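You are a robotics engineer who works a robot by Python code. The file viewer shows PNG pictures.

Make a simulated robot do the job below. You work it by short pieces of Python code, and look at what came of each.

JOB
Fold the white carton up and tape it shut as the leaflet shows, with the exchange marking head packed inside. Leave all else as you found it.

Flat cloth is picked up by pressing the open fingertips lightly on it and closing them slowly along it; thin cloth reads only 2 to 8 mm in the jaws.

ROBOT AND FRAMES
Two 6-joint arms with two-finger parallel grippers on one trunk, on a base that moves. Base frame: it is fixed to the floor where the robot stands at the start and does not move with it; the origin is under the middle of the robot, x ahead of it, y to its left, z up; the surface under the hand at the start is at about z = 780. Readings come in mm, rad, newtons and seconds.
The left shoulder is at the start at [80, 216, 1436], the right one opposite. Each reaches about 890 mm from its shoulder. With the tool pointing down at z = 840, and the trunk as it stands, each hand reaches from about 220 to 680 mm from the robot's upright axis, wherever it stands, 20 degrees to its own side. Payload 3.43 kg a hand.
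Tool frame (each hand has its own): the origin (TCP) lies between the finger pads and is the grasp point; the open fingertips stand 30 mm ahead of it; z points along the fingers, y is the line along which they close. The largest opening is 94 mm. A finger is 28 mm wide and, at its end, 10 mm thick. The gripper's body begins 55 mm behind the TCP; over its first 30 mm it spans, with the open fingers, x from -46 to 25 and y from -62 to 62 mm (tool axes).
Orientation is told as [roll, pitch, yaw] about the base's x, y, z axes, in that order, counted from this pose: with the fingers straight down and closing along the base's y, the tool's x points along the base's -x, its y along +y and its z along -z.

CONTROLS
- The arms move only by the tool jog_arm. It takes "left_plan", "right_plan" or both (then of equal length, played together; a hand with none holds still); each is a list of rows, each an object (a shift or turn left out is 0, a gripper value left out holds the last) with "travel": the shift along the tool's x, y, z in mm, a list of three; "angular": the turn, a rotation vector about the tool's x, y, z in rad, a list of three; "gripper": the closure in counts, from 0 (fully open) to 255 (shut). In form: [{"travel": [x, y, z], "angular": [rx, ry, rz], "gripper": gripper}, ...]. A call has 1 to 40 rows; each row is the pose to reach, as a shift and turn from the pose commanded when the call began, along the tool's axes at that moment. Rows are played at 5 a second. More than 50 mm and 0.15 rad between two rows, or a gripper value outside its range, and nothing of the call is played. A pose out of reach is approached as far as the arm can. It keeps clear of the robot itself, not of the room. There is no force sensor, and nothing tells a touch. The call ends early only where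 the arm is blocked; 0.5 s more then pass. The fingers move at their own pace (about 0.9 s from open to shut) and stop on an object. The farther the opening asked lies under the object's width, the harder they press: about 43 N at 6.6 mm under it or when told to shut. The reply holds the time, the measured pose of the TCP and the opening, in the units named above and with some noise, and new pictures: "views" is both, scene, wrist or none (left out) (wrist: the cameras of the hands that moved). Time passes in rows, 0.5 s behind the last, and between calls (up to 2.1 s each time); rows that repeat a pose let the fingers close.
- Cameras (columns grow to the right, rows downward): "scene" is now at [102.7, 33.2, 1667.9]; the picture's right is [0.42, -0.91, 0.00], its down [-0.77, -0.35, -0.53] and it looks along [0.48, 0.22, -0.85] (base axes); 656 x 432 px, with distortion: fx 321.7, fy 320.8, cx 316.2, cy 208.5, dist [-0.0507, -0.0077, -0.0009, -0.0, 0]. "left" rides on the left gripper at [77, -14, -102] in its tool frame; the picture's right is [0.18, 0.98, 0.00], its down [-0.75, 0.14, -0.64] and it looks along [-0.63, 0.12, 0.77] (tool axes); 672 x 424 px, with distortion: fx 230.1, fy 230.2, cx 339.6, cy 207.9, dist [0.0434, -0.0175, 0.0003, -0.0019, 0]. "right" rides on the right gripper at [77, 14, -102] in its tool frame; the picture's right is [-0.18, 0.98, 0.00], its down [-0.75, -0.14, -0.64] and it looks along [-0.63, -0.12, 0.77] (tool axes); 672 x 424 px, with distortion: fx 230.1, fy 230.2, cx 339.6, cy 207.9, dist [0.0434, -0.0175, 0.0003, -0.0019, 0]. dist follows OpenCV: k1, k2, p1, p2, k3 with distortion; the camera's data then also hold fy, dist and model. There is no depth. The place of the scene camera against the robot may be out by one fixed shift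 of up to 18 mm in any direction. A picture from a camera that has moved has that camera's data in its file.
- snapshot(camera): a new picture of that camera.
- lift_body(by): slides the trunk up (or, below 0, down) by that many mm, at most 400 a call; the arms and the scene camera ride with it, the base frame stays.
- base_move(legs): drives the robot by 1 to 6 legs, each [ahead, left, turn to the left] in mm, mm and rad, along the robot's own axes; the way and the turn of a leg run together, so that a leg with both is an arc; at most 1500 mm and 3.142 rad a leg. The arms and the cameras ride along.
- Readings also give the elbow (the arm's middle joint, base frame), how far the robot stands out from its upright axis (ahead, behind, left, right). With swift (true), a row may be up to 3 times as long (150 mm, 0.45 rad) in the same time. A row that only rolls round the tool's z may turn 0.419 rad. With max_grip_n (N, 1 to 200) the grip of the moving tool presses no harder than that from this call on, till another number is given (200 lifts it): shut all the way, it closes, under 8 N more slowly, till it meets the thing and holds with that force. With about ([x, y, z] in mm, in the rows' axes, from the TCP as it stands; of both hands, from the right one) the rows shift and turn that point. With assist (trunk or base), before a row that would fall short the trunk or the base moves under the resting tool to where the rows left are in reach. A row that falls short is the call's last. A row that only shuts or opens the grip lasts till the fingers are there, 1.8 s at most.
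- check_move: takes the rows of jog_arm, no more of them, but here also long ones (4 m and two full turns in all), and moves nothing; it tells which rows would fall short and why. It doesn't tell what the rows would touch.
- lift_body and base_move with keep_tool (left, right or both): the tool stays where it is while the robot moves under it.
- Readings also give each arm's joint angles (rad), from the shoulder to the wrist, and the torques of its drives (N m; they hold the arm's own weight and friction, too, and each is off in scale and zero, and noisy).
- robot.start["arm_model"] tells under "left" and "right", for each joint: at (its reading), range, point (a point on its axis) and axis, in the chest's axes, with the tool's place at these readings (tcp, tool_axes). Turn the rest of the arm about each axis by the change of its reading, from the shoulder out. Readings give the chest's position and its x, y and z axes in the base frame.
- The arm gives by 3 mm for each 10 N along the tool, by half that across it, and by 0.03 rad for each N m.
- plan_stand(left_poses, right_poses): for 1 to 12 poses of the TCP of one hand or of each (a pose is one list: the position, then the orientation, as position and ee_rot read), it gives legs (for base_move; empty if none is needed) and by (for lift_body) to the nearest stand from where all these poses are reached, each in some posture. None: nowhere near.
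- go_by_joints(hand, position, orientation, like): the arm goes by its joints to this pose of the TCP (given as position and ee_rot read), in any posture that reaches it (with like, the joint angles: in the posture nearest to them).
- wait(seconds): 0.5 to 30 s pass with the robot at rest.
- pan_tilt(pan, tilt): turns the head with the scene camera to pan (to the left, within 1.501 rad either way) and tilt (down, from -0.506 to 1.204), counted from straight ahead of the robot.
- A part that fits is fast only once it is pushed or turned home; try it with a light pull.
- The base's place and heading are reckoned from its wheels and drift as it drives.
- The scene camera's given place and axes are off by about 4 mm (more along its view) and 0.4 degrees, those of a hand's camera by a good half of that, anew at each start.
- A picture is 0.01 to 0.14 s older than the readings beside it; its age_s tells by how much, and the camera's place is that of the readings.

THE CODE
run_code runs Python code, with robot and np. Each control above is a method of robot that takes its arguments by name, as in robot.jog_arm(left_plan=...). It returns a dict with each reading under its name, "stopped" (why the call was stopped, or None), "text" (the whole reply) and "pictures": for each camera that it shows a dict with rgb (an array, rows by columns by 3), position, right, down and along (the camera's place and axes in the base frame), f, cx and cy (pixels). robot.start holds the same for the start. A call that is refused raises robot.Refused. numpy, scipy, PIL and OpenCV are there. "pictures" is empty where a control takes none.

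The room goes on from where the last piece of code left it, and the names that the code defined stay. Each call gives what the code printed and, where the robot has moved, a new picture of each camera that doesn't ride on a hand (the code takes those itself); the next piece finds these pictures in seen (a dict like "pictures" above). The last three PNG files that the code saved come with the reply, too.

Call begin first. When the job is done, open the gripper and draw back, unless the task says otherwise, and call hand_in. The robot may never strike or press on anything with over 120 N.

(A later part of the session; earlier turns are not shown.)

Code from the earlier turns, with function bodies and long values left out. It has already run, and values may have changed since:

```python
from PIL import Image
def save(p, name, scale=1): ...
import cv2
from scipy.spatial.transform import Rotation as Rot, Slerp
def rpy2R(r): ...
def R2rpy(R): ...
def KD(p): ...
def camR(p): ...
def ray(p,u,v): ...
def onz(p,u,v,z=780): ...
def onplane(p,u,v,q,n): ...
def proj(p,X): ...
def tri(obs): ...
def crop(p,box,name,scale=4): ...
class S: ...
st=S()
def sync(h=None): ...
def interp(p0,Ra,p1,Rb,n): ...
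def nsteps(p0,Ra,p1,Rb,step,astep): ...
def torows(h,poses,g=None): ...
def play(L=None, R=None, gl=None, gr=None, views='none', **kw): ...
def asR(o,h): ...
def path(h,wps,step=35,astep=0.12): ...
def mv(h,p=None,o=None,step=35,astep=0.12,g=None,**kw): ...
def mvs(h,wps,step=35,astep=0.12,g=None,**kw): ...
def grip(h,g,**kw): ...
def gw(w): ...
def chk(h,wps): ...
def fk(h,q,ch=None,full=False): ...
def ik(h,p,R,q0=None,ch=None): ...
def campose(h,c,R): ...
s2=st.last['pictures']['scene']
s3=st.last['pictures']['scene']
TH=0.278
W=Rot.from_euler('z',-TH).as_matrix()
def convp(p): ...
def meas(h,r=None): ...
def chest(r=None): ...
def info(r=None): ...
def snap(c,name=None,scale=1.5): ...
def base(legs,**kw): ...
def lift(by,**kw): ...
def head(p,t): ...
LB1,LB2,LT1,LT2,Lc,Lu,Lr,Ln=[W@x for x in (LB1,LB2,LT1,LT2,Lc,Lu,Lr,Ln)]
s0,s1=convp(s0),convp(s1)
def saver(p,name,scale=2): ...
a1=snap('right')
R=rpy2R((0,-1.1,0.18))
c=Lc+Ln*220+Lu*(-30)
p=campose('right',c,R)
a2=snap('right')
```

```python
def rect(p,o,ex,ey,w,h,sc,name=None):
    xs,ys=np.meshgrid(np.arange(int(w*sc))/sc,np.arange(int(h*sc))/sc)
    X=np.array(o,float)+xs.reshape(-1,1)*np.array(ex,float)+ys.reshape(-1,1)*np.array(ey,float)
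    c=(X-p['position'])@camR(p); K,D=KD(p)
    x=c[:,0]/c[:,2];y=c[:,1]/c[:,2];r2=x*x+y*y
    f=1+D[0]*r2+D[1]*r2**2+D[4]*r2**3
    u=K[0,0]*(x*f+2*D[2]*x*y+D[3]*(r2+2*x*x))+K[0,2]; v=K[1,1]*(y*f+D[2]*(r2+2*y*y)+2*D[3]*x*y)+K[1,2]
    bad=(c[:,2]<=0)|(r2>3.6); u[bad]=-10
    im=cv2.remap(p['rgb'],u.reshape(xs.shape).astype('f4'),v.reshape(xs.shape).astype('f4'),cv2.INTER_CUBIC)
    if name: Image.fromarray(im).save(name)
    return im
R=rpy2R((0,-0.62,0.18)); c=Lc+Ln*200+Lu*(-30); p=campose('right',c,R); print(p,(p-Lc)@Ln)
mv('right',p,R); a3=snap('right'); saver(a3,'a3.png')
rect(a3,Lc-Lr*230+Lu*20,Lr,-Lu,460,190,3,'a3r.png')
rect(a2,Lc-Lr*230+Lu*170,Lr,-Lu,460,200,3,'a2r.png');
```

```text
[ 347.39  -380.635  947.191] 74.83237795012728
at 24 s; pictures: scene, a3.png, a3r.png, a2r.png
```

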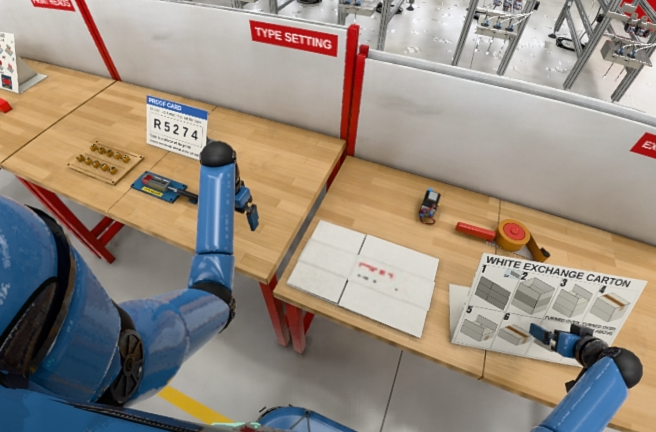

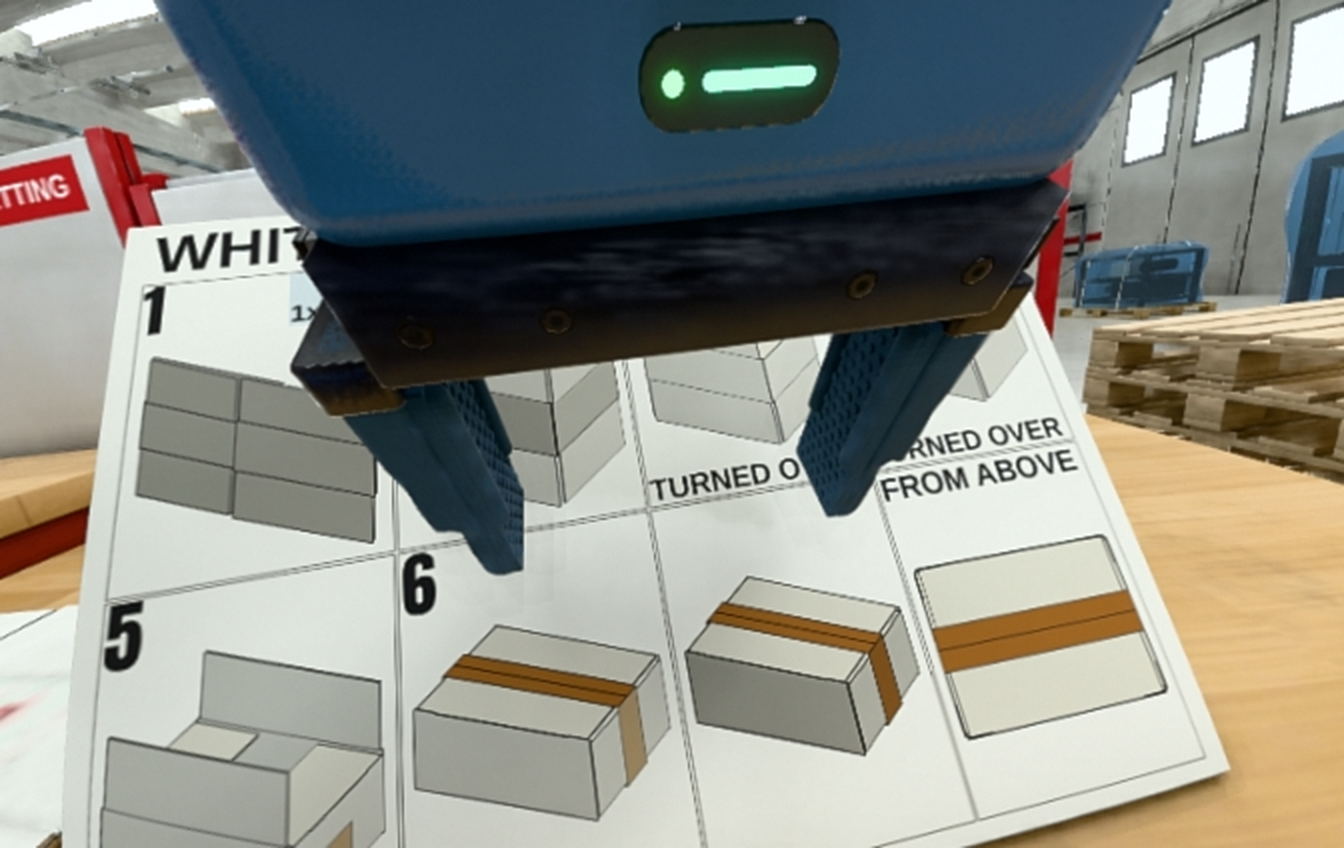

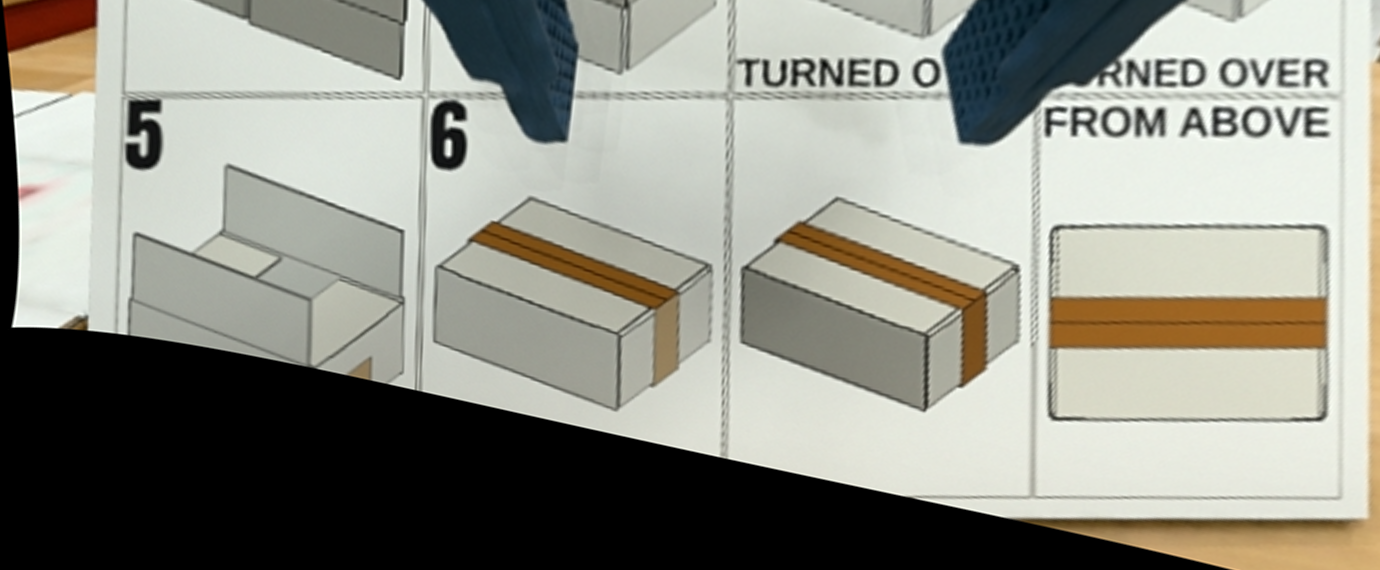

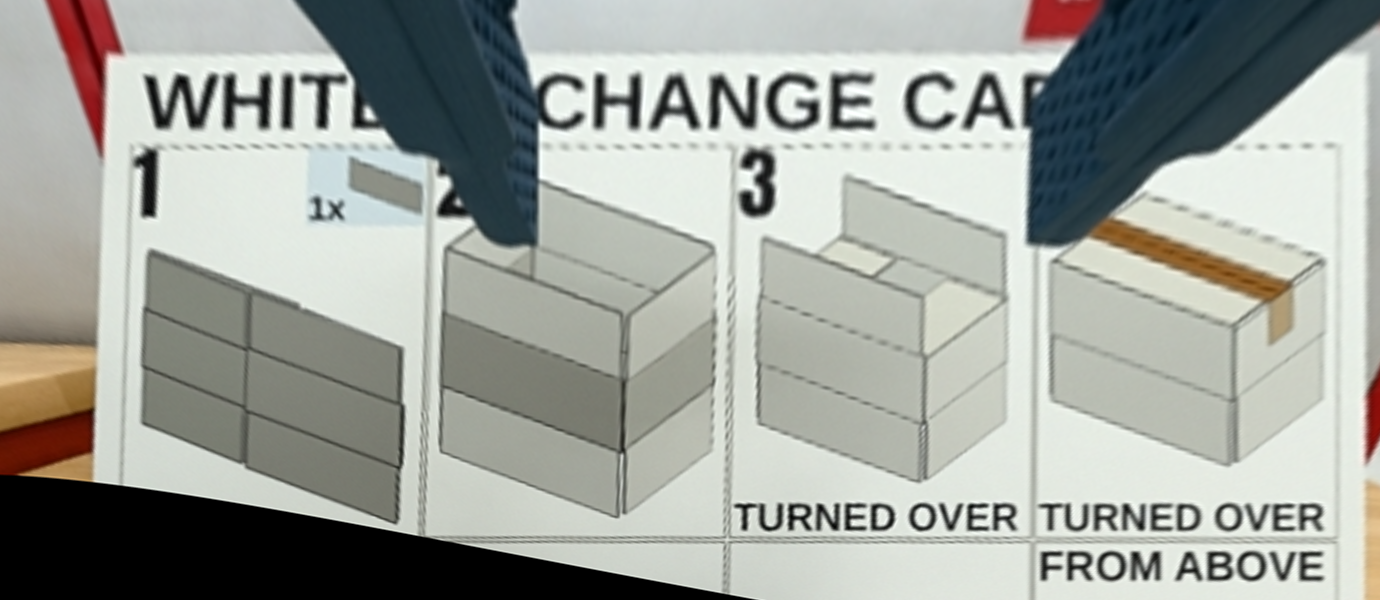

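```python
mvs('right',[((300,-385,1030),(0,-0.7,0.18)),((300,-300,1160),(0,-0.6,0.0)),((330,-120,1160),(0,-0.55,0.0))],step=45,astep=0.14)
base([[170,30,0]])
head(0.0,1.0)
```

```text
l [ 471.2  517.  1056.4] [0.001 0.    0.004] w 93.8 q [ 0.46  0.38  0.    1.57  0.   -1.96 -0.46] err [0. 0. 0.] [0. 0. 0.]
r [ 501.4  -90.3 1160.3] [ 0.001 -0.554  0.002] w 94.2 q [-0.1   0.16  0.    2.16 -0.05 -1.76  0.07] err [0. 0. 0.] [0. 0. 0.]
t 29.5 stopped None chest [ -38.   90. 1499.] hd -0.001
at 31 s; pictures: scene
```

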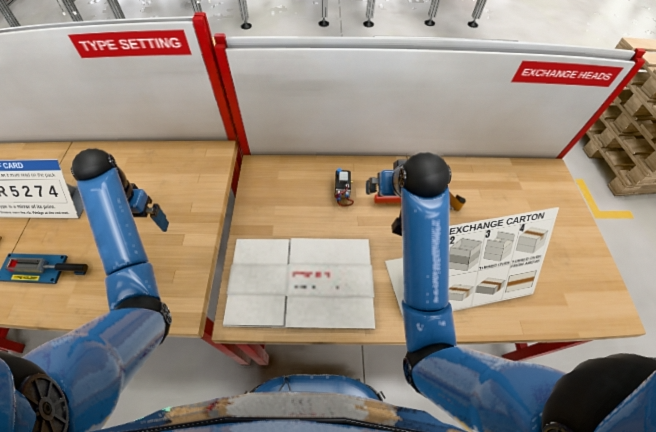

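```python
s4=snap('scene')
for n,(u,v) in dict(hend=(398,465),hroot=(463,428),rollc=(482,383),roller=(547,375),head=(310,468),head2=(340,510)).items():
    print(n,onz(s1,u/2,v/2,805 if n in('hend','hroot','head2') else 835))
for n,(u,v) in dict(c1=(369,239),c2=(375,328),c3=(223,326),c4=(236,239),tl=(212,341),tr=(646,335),bl=(243,155),br=(562,158),lb2=(533,294),lbase=(386,260)).items():
    print(n,onz(s4,u,v,780))
LPTS=np.array([LB1+(LB2-LB1)*a+((LT1-LB1)*(1-a)+(LT2-LB2)*a)*b for a in np.linspace(0,1,22) for b in np.linspace(0,1,16)])
def segd(P,a,b):
    t=np.clip(((P-a)@(b-a))/((b-a)@(b-a)),0,1); return np.linalg.norm(P-a-t[:,None]*(b-a),axis=1).min()
def clear(h,q,ch=None,P=None):
    P=LPTS if P is None else P
    p,R,pts=fk(h,q,ch,True)
    cam=p+R@np.array([77,14 if h=='right' else -14,-102.])
    return dict(up=round(segd(P,pts[1],pts[2])-65),fore=round(segd(P,pts[2],pts[4])-55),hand=round(segd(P,pts[4],p-R[:,2]*55)-65),cam=round(segd(P,cam,cam-R[:,2]*30)-35),fing=round(segd(P,p-R[:,2]*55,p+R[:,2]*30)-55))
def test(h,p,o,dch=(0,0,0),q0=None,v=True):
    c,C=chest(); ch=(c+np.array(dch),C); R=asR(o,h)
    q,ep,er,m=ik(h,np.array(p,float),R,q0,ch)
    if v: print(h[0],np.round(p),'q',np.round(q,2),'err',round(ep,1),round(er,3),'margin',round(m,2),'elbow',np.round(fk(h,q,ch,True)[2][2]),clear(h,q,ch))
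    return q,ep,er,m
for dz in (0,-100,-150):
    test('right',(740,-260,980),(0,-0.25,0),(0,0,dz))
    test('right',(740,-260,980),(0,-0.25,0),(50,0,dz))
```

```text
hend [ 720.222 -107.391  805.   ]
hroot [ 709.019 -228.201  805.   ]
rollc [ 743.971 -298.358  835.   ]
roller [ 682.977 -392.484  835.   ]
head [789.481   4.158 835.   ]
head2 [710.833   4.812 805.   ]
c1 [566.999 -82.688 780.   ]
c2 [280.09  -76.782 780.   ]
c3 [282.726 359.278 780.   ]
c4 [564.735 359.401 780.   ]
tl [240.838 384.308 780.   ]
tr [ 233.872 -906.022  780.   ]
bl [938.108 383.965 780.   ]
br [ 936.222 -907.693  780.   ]
lb2 [ 375.026 -576.763  780.   ]
lbase [ 491.45 -131.02  780.  ]
r [ 740 -260  980] q [ 0.21  1.    0.    0.22  0.06 -0.92 -0.23] err 38.6 0.063 margin 0.18 elbow [ 364. -191. 1336.] {'up': 235, 'fore': 154, 'hand': 143, 'cam': 100, 'fing': 163}
r [ 740 -260  980] q [ 0.23  0.98  0.    0.22  0.07 -0.95 -0.26] err 3.6 0.006 margin 0.18 elbow [ 409. -196. 1329.] {'up': 219, 'fore': 164, 'hand': 173, 'cam': 130, 'fing': 195}
r [ 740 -260  980] q [ 0.21  1.14  0.    0.22  0.06 -1.1  -0.22] err 7.8 0.015 margin 0.18 elbow [ 383. -196. 1282.] {'up': 180, 'fore': 139, 'hand': 169, 'cam': 125, 'fing': 190}
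r [ 740 -260  980] q [ 0.23  0.82  0.    0.87  0.06 -1.44 -0.22] err 0.0 0.0 margin 0.56 elbow [ 378. -189. 1178.] {'up': 85, 'fore': 74, 'hand': 176, 'cam': 133, 'fing': 198}
r [ 740 -260  980] q [ 0.21  1.12  0.    0.43  0.05 -1.3  -0.21] err 0.0 0.0 margin 0.4 elbow [ 379. -195. 1223.] {'up': 125, 'fore': 106, 'hand': 176, 'cam': 133, 'fing': 198}
r [ 740 -260  980] q [ 0.23  0.83  0.    1.    0.05 -1.59 -0.22] err 0.0 0.0 margin 0.42 elbow [ 381. -190. 1133.] {'up': 46, 'fore': 40, 'hand': 176, 'cam': 133, 'fing': 198}
at 31 s; pictures: none, as the robot has not moved
```

```python
mv('right',(620,-160,1200),(0,-0.7,0),step=45)
mv('left',(470,420,1120),(0,-0.35,0),step=45)
lift(-130)
test('right',(740,-270,960),(0,-0.15,0)); test('right',(700,-270,1000),(0,-0.15,0))
```

```text
l [471.3 419.4 993.7] [-0.001 -0.346 -0.002] w 93.8 q [ 0.3   0.18  0.    2.05  0.11 -1.9  -0.26] err [0. 0. 0.] [0. 0. 0.]
r [ 621.1 -158.3 1069.6] [-0.    -0.695  0.003] w 94.2 q [ 0.08  0.41  0.    1.86  0.05 -1.57 -0.06] err [0. 0. 0.] [0. 0. 0.]
t 36.0 stopped None chest [ -35.   91. 1369.] hd -0.001
r [ 740 -270  960] q [ 0.22  1.17  0.    0.22  0.03 -1.2  -0.22] err 19.6 0.04 margin 0.18 elbow [ 385. -199. 1262.] {'up': 159, 'fore': 124, 'hand': 163, 'cam': 120, 'fing': 184}
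r [ 700 -270 1000] q [ 0.23  0.98  0.    0.72  0.03 -1.55 -0.23] err 0.0 0.0 margin 0.45 elbow [ 358. -197. 1198.] {'up': 113, 'fore': 96, 'hand': 150, 'cam': 109, 'fing': 162}
at 36 s; pictures: scene
```

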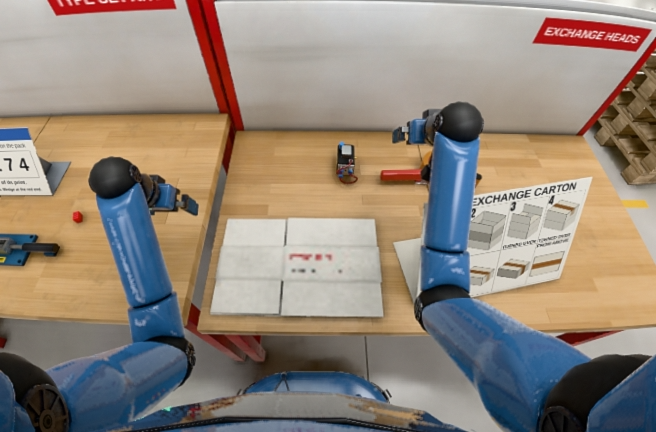

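```python
mv('right',(700,-290,990),(0,-0.15,0)); g1=snap('right'); saver(g1,'g1.png')
test('right',(700,-320,915),(0,-0.25,0)); 
mv('right',(700,-320,915),(0,-0.25,0)); g2=snap('right'); saver(g2,'g2.png'); info()
```

```text
r [ 700 -320  915] q [ 0.32  1.09  0.    0.22  0.09 -1.07 -0.35] err 0.4 0.001 margin 0.18 elbow [ 367. -228. 1233.] {'up': 142, 'fore': 73, 'hand': 111, 'cam': 80, 'fing': 162}
l [471.6 419.2 991.9] [-0.001 -0.346 -0.002] w 93.8 q [ 0.3   0.18  0.    2.05  0.11 -1.9  -0.26] err [ 0.4 -0.2 -1.8] [0. 0. 0.]
r [ 700.5 -319.6  915.3] [ 0.001 -0.253 -0.   ] w 94.2 q [ 0.32  1.05  0.    0.3   0.09 -1.1  -0.34] err [0.5 0.4 0.3] [ 0.001 -0.003  0.   ]
t 38.7 stopped None chest [ -35.   91. 1369.] hd -0.001
at 39 s; pictures: scene, g1.png, g2.png
```

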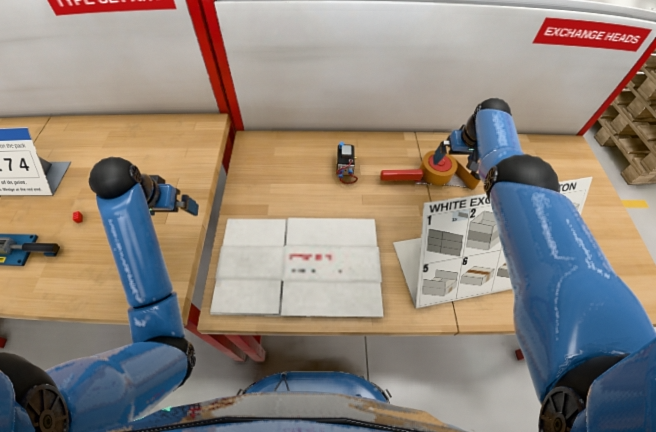

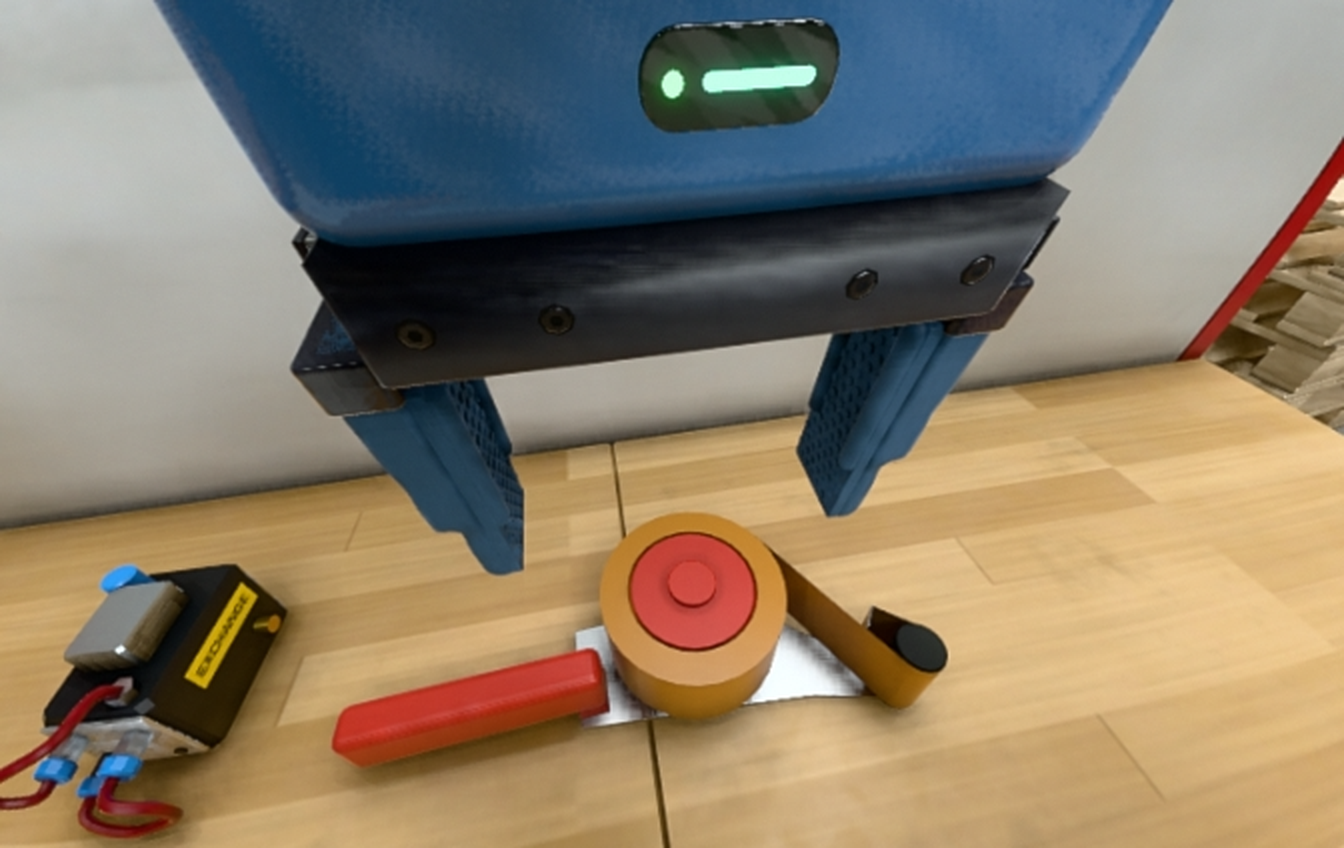

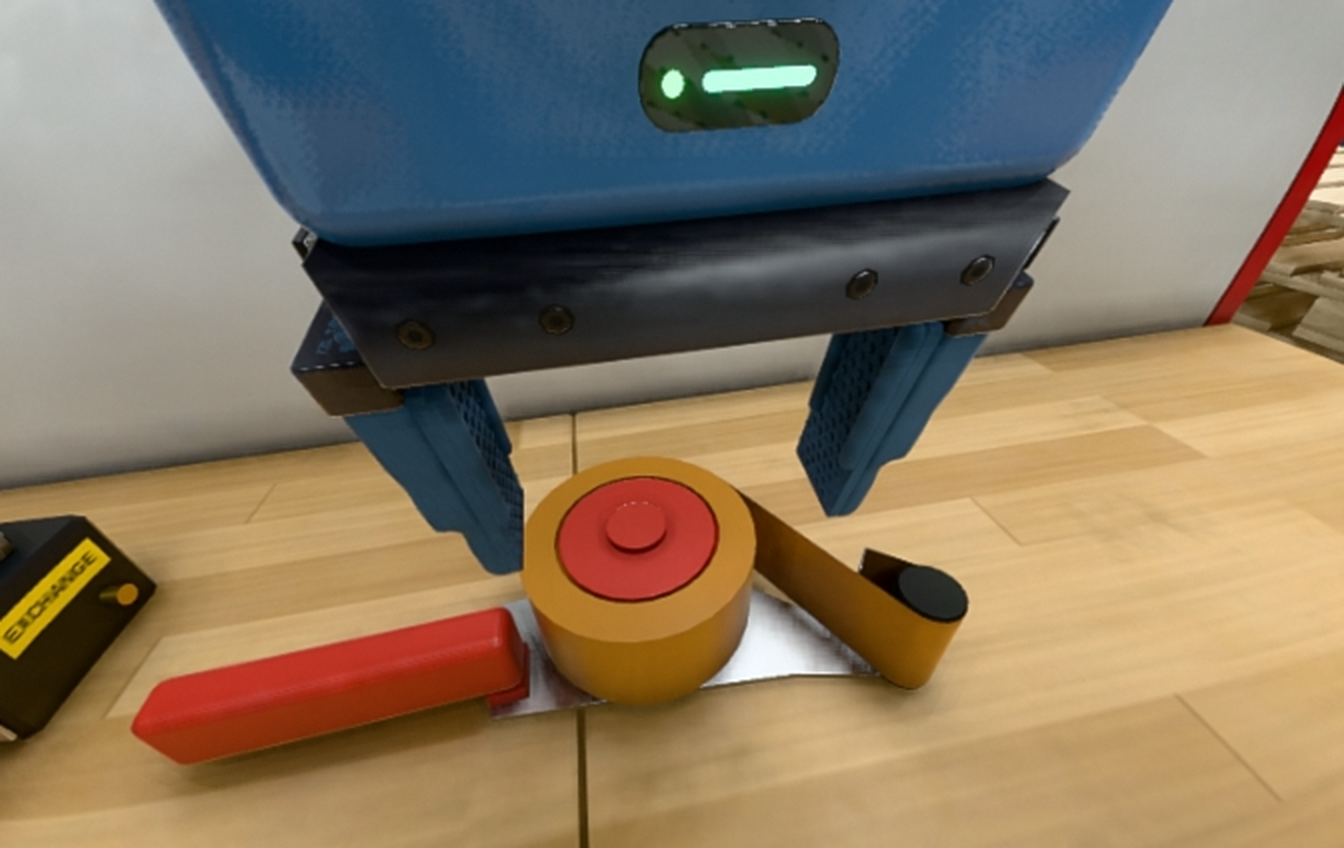

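```python
def px(u,v,s=2): return (672-1-(u+0.5)/s+0.5, 424-1-(v+0.5)/s+0.5)   # from rotated, scaled picture to raw pixel
print('roller top',tri([(g1,*px(921,647)),(g2,*px(932,594))]))
print('hub top',tri([(g1,*px(691,582)),(g2,*px(636,525))]))
print('blade top',tri([(g1,*px(873,606)),(g2,*px(865,548))]))
print('plate corner',tri([(g1,*px(581,728)),(g2,*px(492,718))]))
for dch in ((0,0,0),(80,0,0),(80,-60,0)):
  for p,o in (((700,-400,930),(0,-0.3,0.0)),((690,-380,920),(0.3,-0.3,1.57)),((720,-380,920),(-0.3,0,1.57)),((720,-340,930),(0.3,0,-1.57))):
    test('right',p,o,dch)
```

```text
roller top (array([ 690.317, -416.637,  837.934]), [0.3, 0.3])
hub top (array([ 748.457, -310.641,  837.896]), [0.8, 0.8])
blade top (array([ 714.641, -403.888,  838.737]), [0.0, 0.0])
plate corner (array([ 707.042, -236.006,  776.555]), [1.3, 1.3])
r [ 700 -400  930] q [ 0.44  1.11  0.    0.22  0.14 -1.04 -0.49] err 11.4 0.021 margin 0.18 elbow [ 355. -268. 1241.] {'up': 158, 'fore': 72, 'hand': 82, 'cam': 49, 'fing': 131}
r [ 690 -380  920] q [ 0.42  1.14  0.    0.22  0.14 -1.55 -2.04] err 89.7 0.203 margin 0.18 elbow [ 360. -264. 1252.] {'up': 165, 'fore': 91, 'hand': 67, 'cam': 72, 'fing': 82}
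r [ 720 -380  920] q [ 0.4   1.1   0.    0.22  0.13 -1.   -2.01] err 21.7 0.038 margin 0.18 elbow [ 359. -254. 1237.] {'up': 152, 'fore': 71, 'hand': 92, 'cam': 102, 'fing': 146}
r [ 720 -340  930] q [ 0.34  1.11  0.    0.22  0.11 -1.03  1.19] err 8.6 0.015 margin 0.18 elbow [ 367. -237. 1241.] {'up': 150, 'fore': 82, 'hand': 114, 'cam': 178, 'fing': 162}
r [ 700 -400  930] q [ 0.5   0.71  0.    1.    0.14 -1.45 -0.49] err 0.0 0.0 margin 0.56 elbow [ 358. -249. 1118.] {'up': 63, 'fore': 18, 'hand': 92, 'cam': 59, 'fing': 141}
r [ 690 -380  920] q [ 0.47  1.11  0.    0.22  0.12 -1.63 -2.09] err 43.0 0.098 margin 0.18 elbow [ 430. -277. 1242.] {'up': 132, 'fore': 101, 'hand': 114, 'cam': 121, 'fing': 127}
r [ 720 -380  920] q [ 0.45  0.74  0.    0.91  0.13 -1.38 -2.02] err 0.0 0.0 margin 0.63 elbow [ 371. -242. 1128.] {'up': 57, 'fore': 20, 'hand': 112, 'cam': 123, 'fing': 166}
r [ 720 -340  930] q [ 0.39  0.68  0.    1.05  0.11 -1.45  1.19] err 0.0 0.0 margin 0.55 elbow [ 363. -220. 1111.] {'up': 50, 'fore': 13, 'hand': 122, 'cam': 186, 'fing': 170}
r [ 700 -400  930] q [ 0.4   0.61  0.    1.17  0.11 -1.51 -0.39] err 0.0 0.0 margin 0.5 elbow [ 346. -277. 1095.] {'up': 66, 'fore': 5, 'hand': 92, 'cam': 59, 'fing': 141}
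r [ 690 -380  920] q [ 0.39  1.1   0.    0.22  0.15 -1.65 -2.01] err 27.2 0.062 margin 0.18 elbow [ 440. -312. 1237.] {'up': 127, 'fore': 100, 'hand': 128, 'cam': 135, 'fing': 140}
r [ 720 -380  920] q [ 0.35  0.65  0.    1.07  0.1  -1.44 -1.92] err 0.0 0.0 margin 0.57 elbow [ 359. -270. 1104.] {'up': 58, 'fore': 5, 'hand': 111, 'cam': 123, 'fing': 166}
r [ 720 -340  930] q [ 0.29  0.61  0.    1.18  0.08 -1.5   1.29] err 0.0 0.0 margin 0.51 elbow [ 354. -251. 1094.] {'up': 54, 'fore': 2, 'hand': 122, 'cam': 186, 'fing': 170}
at 39 s; pictures: none, as the robot has not moved
```

```python
test('right',(705,-365,935),(-0.3,0,1.57)); test('right',(705,-400,945),(0.3,0,-1.57))
mvs('right',[((695,-320,960),(0,-0.25,0)),((705,-365,940),(-0.3,0,1.57))],astep=0.14); g3=snap('right'); saver(g3,'g3.png'); info()
mvs('right',[((695,-320,960),(0,-0.25,0)),((700,-390,945),(0.3,0,-1.57))],astep=0.14); g4=snap('right'); saver(g4,'g4.png'); info()
```

```text
r [ 705 -365  935] q [ 0.39  1.11  0.    0.22  0.13 -1.05 -2.  ] err 3.3 0.006 margin 0.18 elbow [ 362. -252. 1243.] {'up': 155, 'fore': 81, 'hand': 102, 'cam': 108, 'fing': 147}
r [ 705 -400  945] q [ 0.43  1.13  0.    0.22  0.14 -1.06  1.09] err 10.8 0.02 margin 0.18 elbow [ 358. -268. 1249.] {'up': 164, 'fore': 85, 'hand': 92, 'cam': 152, 'fing': 131}
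l [471.4 419.3 991.8] [-0.001 -0.346 -0.002] w 93.8 q [ 0.3   0.18  0.    2.05  0.11 -1.9  -0.26] err [ 0.1 -0.  -1.9] [0. 0. 0.]
r [ 704.2 -365.   939.8] [-0.305  0.001  1.572] w 94.2 q [ 0.39  1.08  0.    0.31  0.13 -1.11 -2.  ] err [-0.8  0.  -0.2] [-0.001 -0.005  0.002]
t 42.0 stopped None chest [ -35.   91. 1369.] hd -0.001
!! time_s: 47.5
left_position: [338.4, 532.6, 991.8]
left_ee_rot: [-0.001, -0.346, 0.276]
left_width: 93.8
left_joint angles: [0.305, 0.183, 0.0, 2.053, 0.112, -1.902, -0.257]
left_joint torques: [-0.98, 13.46, 0.61, 5.58, 0.35, 0.49, 0.12]
left_elbow: [43.5, 363.1, 1019.6]
right_position: [776.6, -175.1, 946.3]
right_ee_rot: [0.296, -0.053, -1.105]
right_width: 94.2
right_joint angles: [0.412, 1.129, 0.0, 0.229, 0.138, -1.089, 0.92]
right_joint torques: [-0.23, 26.31, -0.55, 6.76, 0.23, 0.53, -0.05]
right_elbow: [416.7, -152.8, 1247.6]
right hand out of reach, approached as far as the arm can: row 2 (row 2: the arm is stretched; short by 4.0 mm and 0.07 rad)
right joints allow a turn about the
l [471.6 419.3 991.8] [-0.001 -0.346 -0.002] w 93.8 q [ 0.3   0.18  0.    2.05  0.11 -1.9  -0.26] err [ 0.3 -0.1 -1.9] [0. 0. 0.]
r [ 698.7 -381.5  946.3] [ 0.296 -0.053 -1.383] w 94.2 q [ 0.41  1.13  0.    0.23  0.14 -1.09  0.92] err [0. 0. 0.] [0. 0. 0.]
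t 47.5 stopped None chest [ -36.   90. 1368.] hd -0.001
at 47 s; pictures: scene, g3.png, g4.png
```

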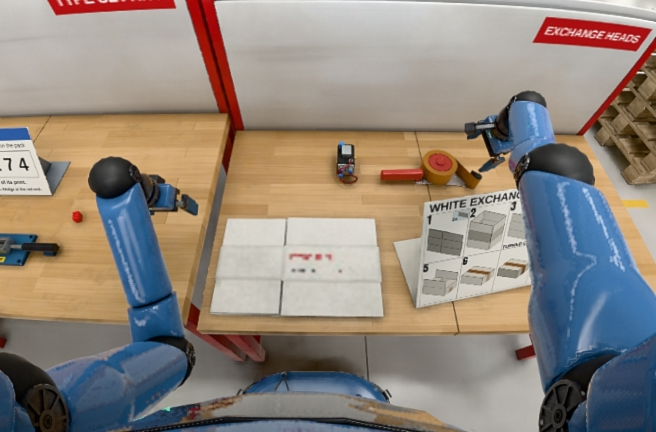

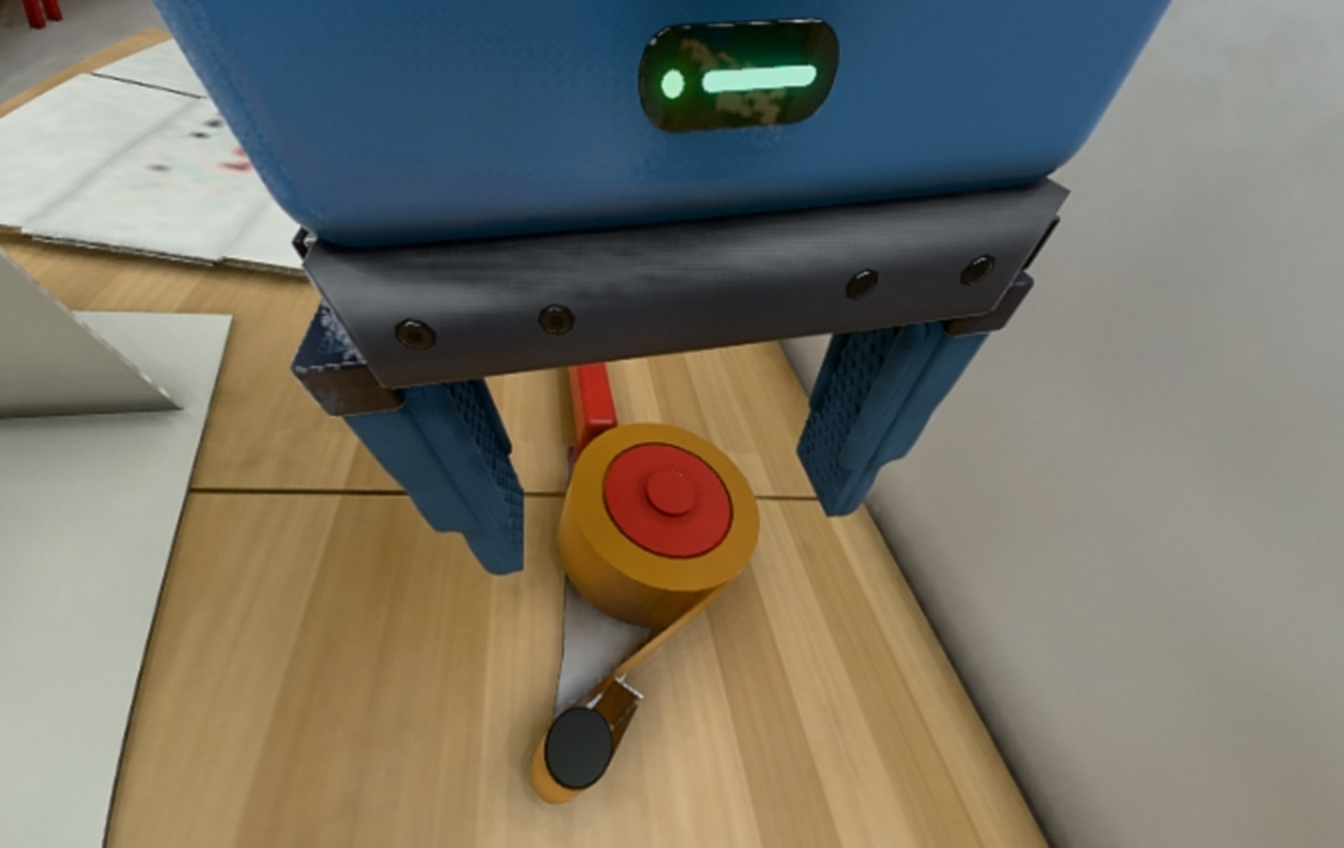

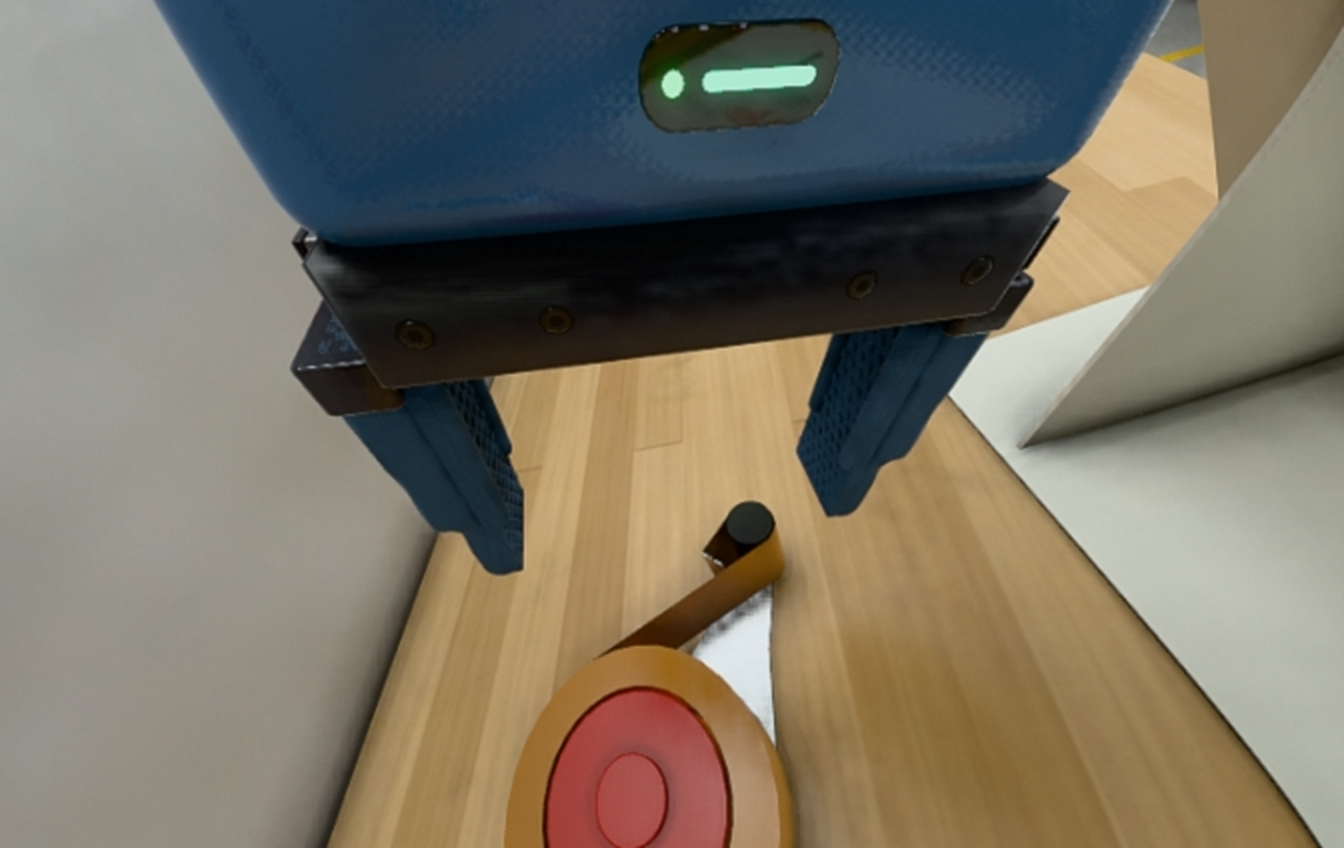

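```python
def topview(p,z,x0,x1,y0,y1,sc,name=None,gridstep=20):
    # up = +x, left = +y
    im=rect(p,(x1,y1,z),(0,-1,0),(-1,0,0),y1-y0,x1-x0,sc).copy()
    if gridstep:
        for x in range(int(np.ceil(x0/gridstep))*gridstep,int(x1),gridstep):
            v=int((x1-x)*sc); cv2.line(im,(0,v),(12,v),(0,0,255),1); cv2.putText(im,str(x),(13,v+4),0,0.4,(0,0,255),1)
            for y in range(int(np.ceil(y0/gridstep))*gridstep,int(y1),gridstep): cv2.circle(im,(int((y1-y)*sc),v),1,(0,0,255),-1)
        for k,y in enumerate(range(int(np.ceil(y0/gridstep))*gridstep,int(y1),gridstep)):
            u=int((y1-y)*sc); cv2.line(im,(u,0),(u,10),(0,0,255),1); cv2.putText(im,str(y),(u-14,22+12*(k%2)),0,0.4,(0,0,255),1)
    if name: Image.fromarray(im).save(name)
    return im
topview(g2,836,650,820,-450,-90,3.6,'t1.png');
topview(g3,836,650,820,-450,-230,5,'t2.png');
crop(g3,(335,5,425,105),'t3.png',9)
print('roller top',tri([(g1,*px(921,647)),(g2,*px(932,594)),(g3,*px(578,746)),(g4,*px(750,523))]))
print('hub top',tri([(g1,*px(691,582)),(g2,*px(636,525)),(g3,*px(672,491)),(g4,*px(632,801))]))
print('blade top',tri([(g1,*px(873,606)),(g2,*px(865,548)),(g3,*px(643,697)),(g4,*px(702,553))]))
```

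```text
roller top (array([ 689.81 , -414.737,  840.072]), [0.3, 1.1, 4.1, 3.4])
hub top (array([ 745.726, -309.902,  842.143]), [0.7, 1.5, 4.8, 4.3])
blade top (array([ 714.915, -402.905,  839.508]), [0.8, 1.0, 4.9, 3.8])
at 47 s; pictures: t1.png, t2.png, t3.png
```

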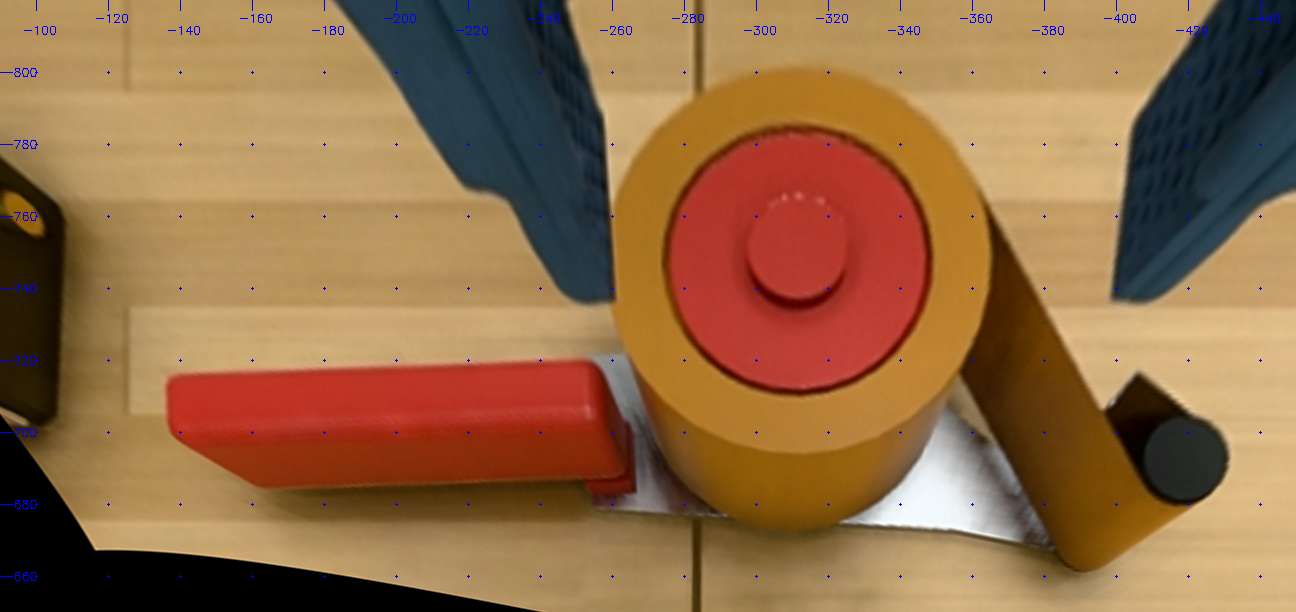

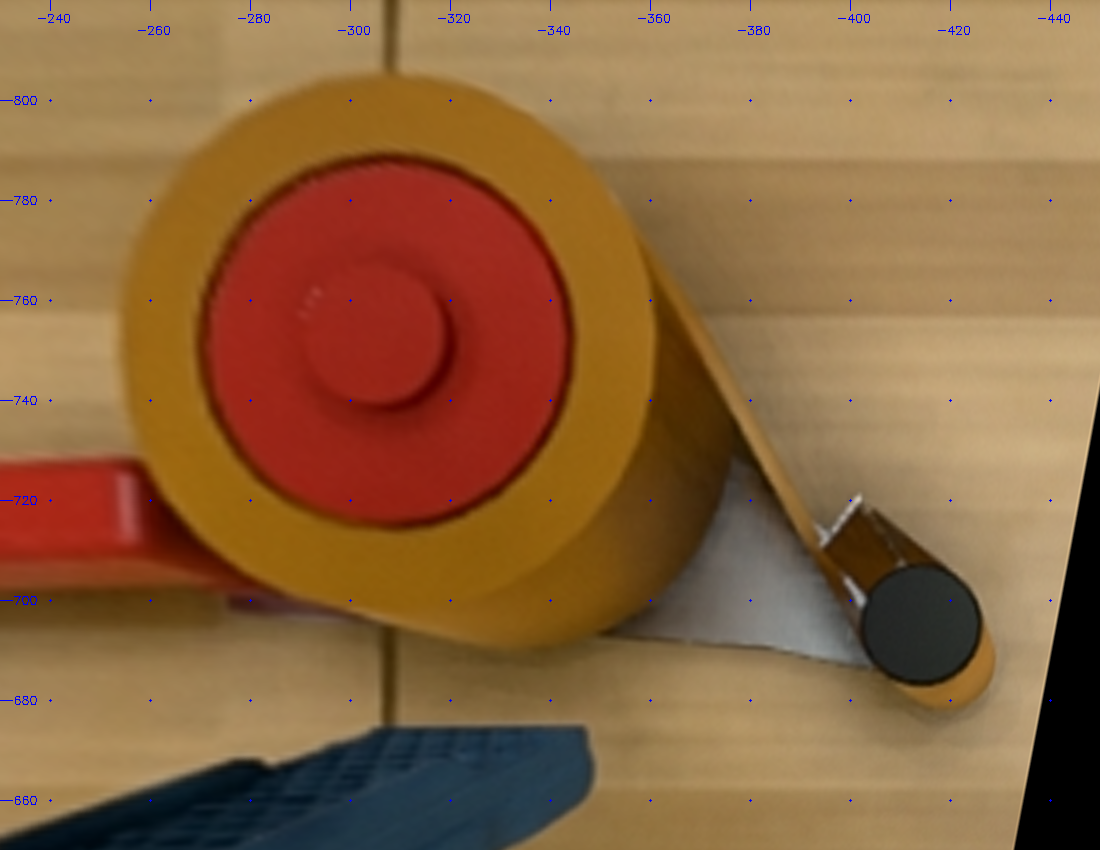

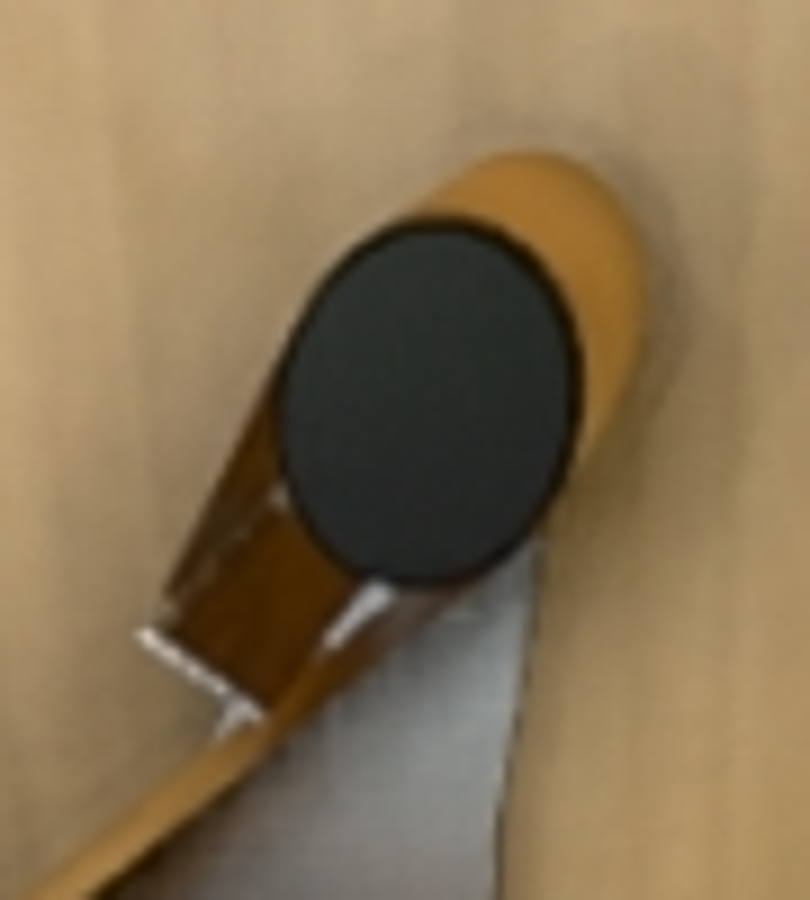

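```python
mvs('right',[((690,-300,990),(0,-0.25,-0.3)),((680,-100,1000),(0,-0.2,0)),((700,0,950),(0,-0.15,0))],step=45,astep=0.14); h1=snap('right'); saver(h1,'h1.png')
test('left',(450,230,1000),(0,0.0,0))
mv('left',(440,250,990),(0,-0.1,0),step=45); info()
c1=snap('left'); saver(c1,'c1.png')
```

```text
l [ 450  230 1000] q [-0.19  0.21  0.    1.93 -0.   -2.01  0.19] err 42.1 0.131 margin 0.0 elbow [ 154.  286. 1024.] {'up': 432, 'fore': 328, 'hand': 298, 'cam': 321, 'fing': 309}
!! time_s: 52.5
left_position: [344.4, 456.7, 990.5]
left_ee_rot: [0.002, -0.243, 0.277]
left_width: 93.8
left_joint angles: [0.103, 0.164, 0.0, 2.089, 0.028, -2.009, -0.091]
left_joint torques: [-1.01, 13.27, 1.38, 5.24, 0.29, 0.32, 0.04]
left_elbow: [44.4, 339.3, 1019.7]
left hand out of reach, approached as far as the arm can: row 2 (row 2: joint 5 at its end (1 is at the shoulder); short by 11.0 mm and 0.017 rad)
right_position: [670.9, 192.8, 951.2]
right_ee_rot: [-0.002, -0.15, 0.276]
right_width: 94.2
right_joint angles: [-0.197, 0.96, 0.0, 0.606, -0.031, -1.419, 0.206]
right_joint torques: [0.16, 25.89, -0.01, 7.06, 0.06, 0.36, 0.02]
right_elbow: [358.4, 37.1, 1191.4]
left joints allow 
l [456.5 344.7 990.5] [ 0.002 -0.243 -0.001] w 93.8 q [ 0.1   0.16  0.    2.09  0.03 -2.01 -0.09] err [0. 0. 0.] [0. 0. 0.]
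r [698.1   1.3 951.2] [-0.002 -0.15  -0.002] w 94.2 q [-0.2   0.96  0.    0.61 -0.03 -1.42  0.21] err [-1.9  1.3  1.2] [-0.002  0.    -0.002]
t 52.5 stopped None chest [ -35.   90. 1369.] hd -0.001
at 52 s; pictures: scene, h1.png, c1.png
```

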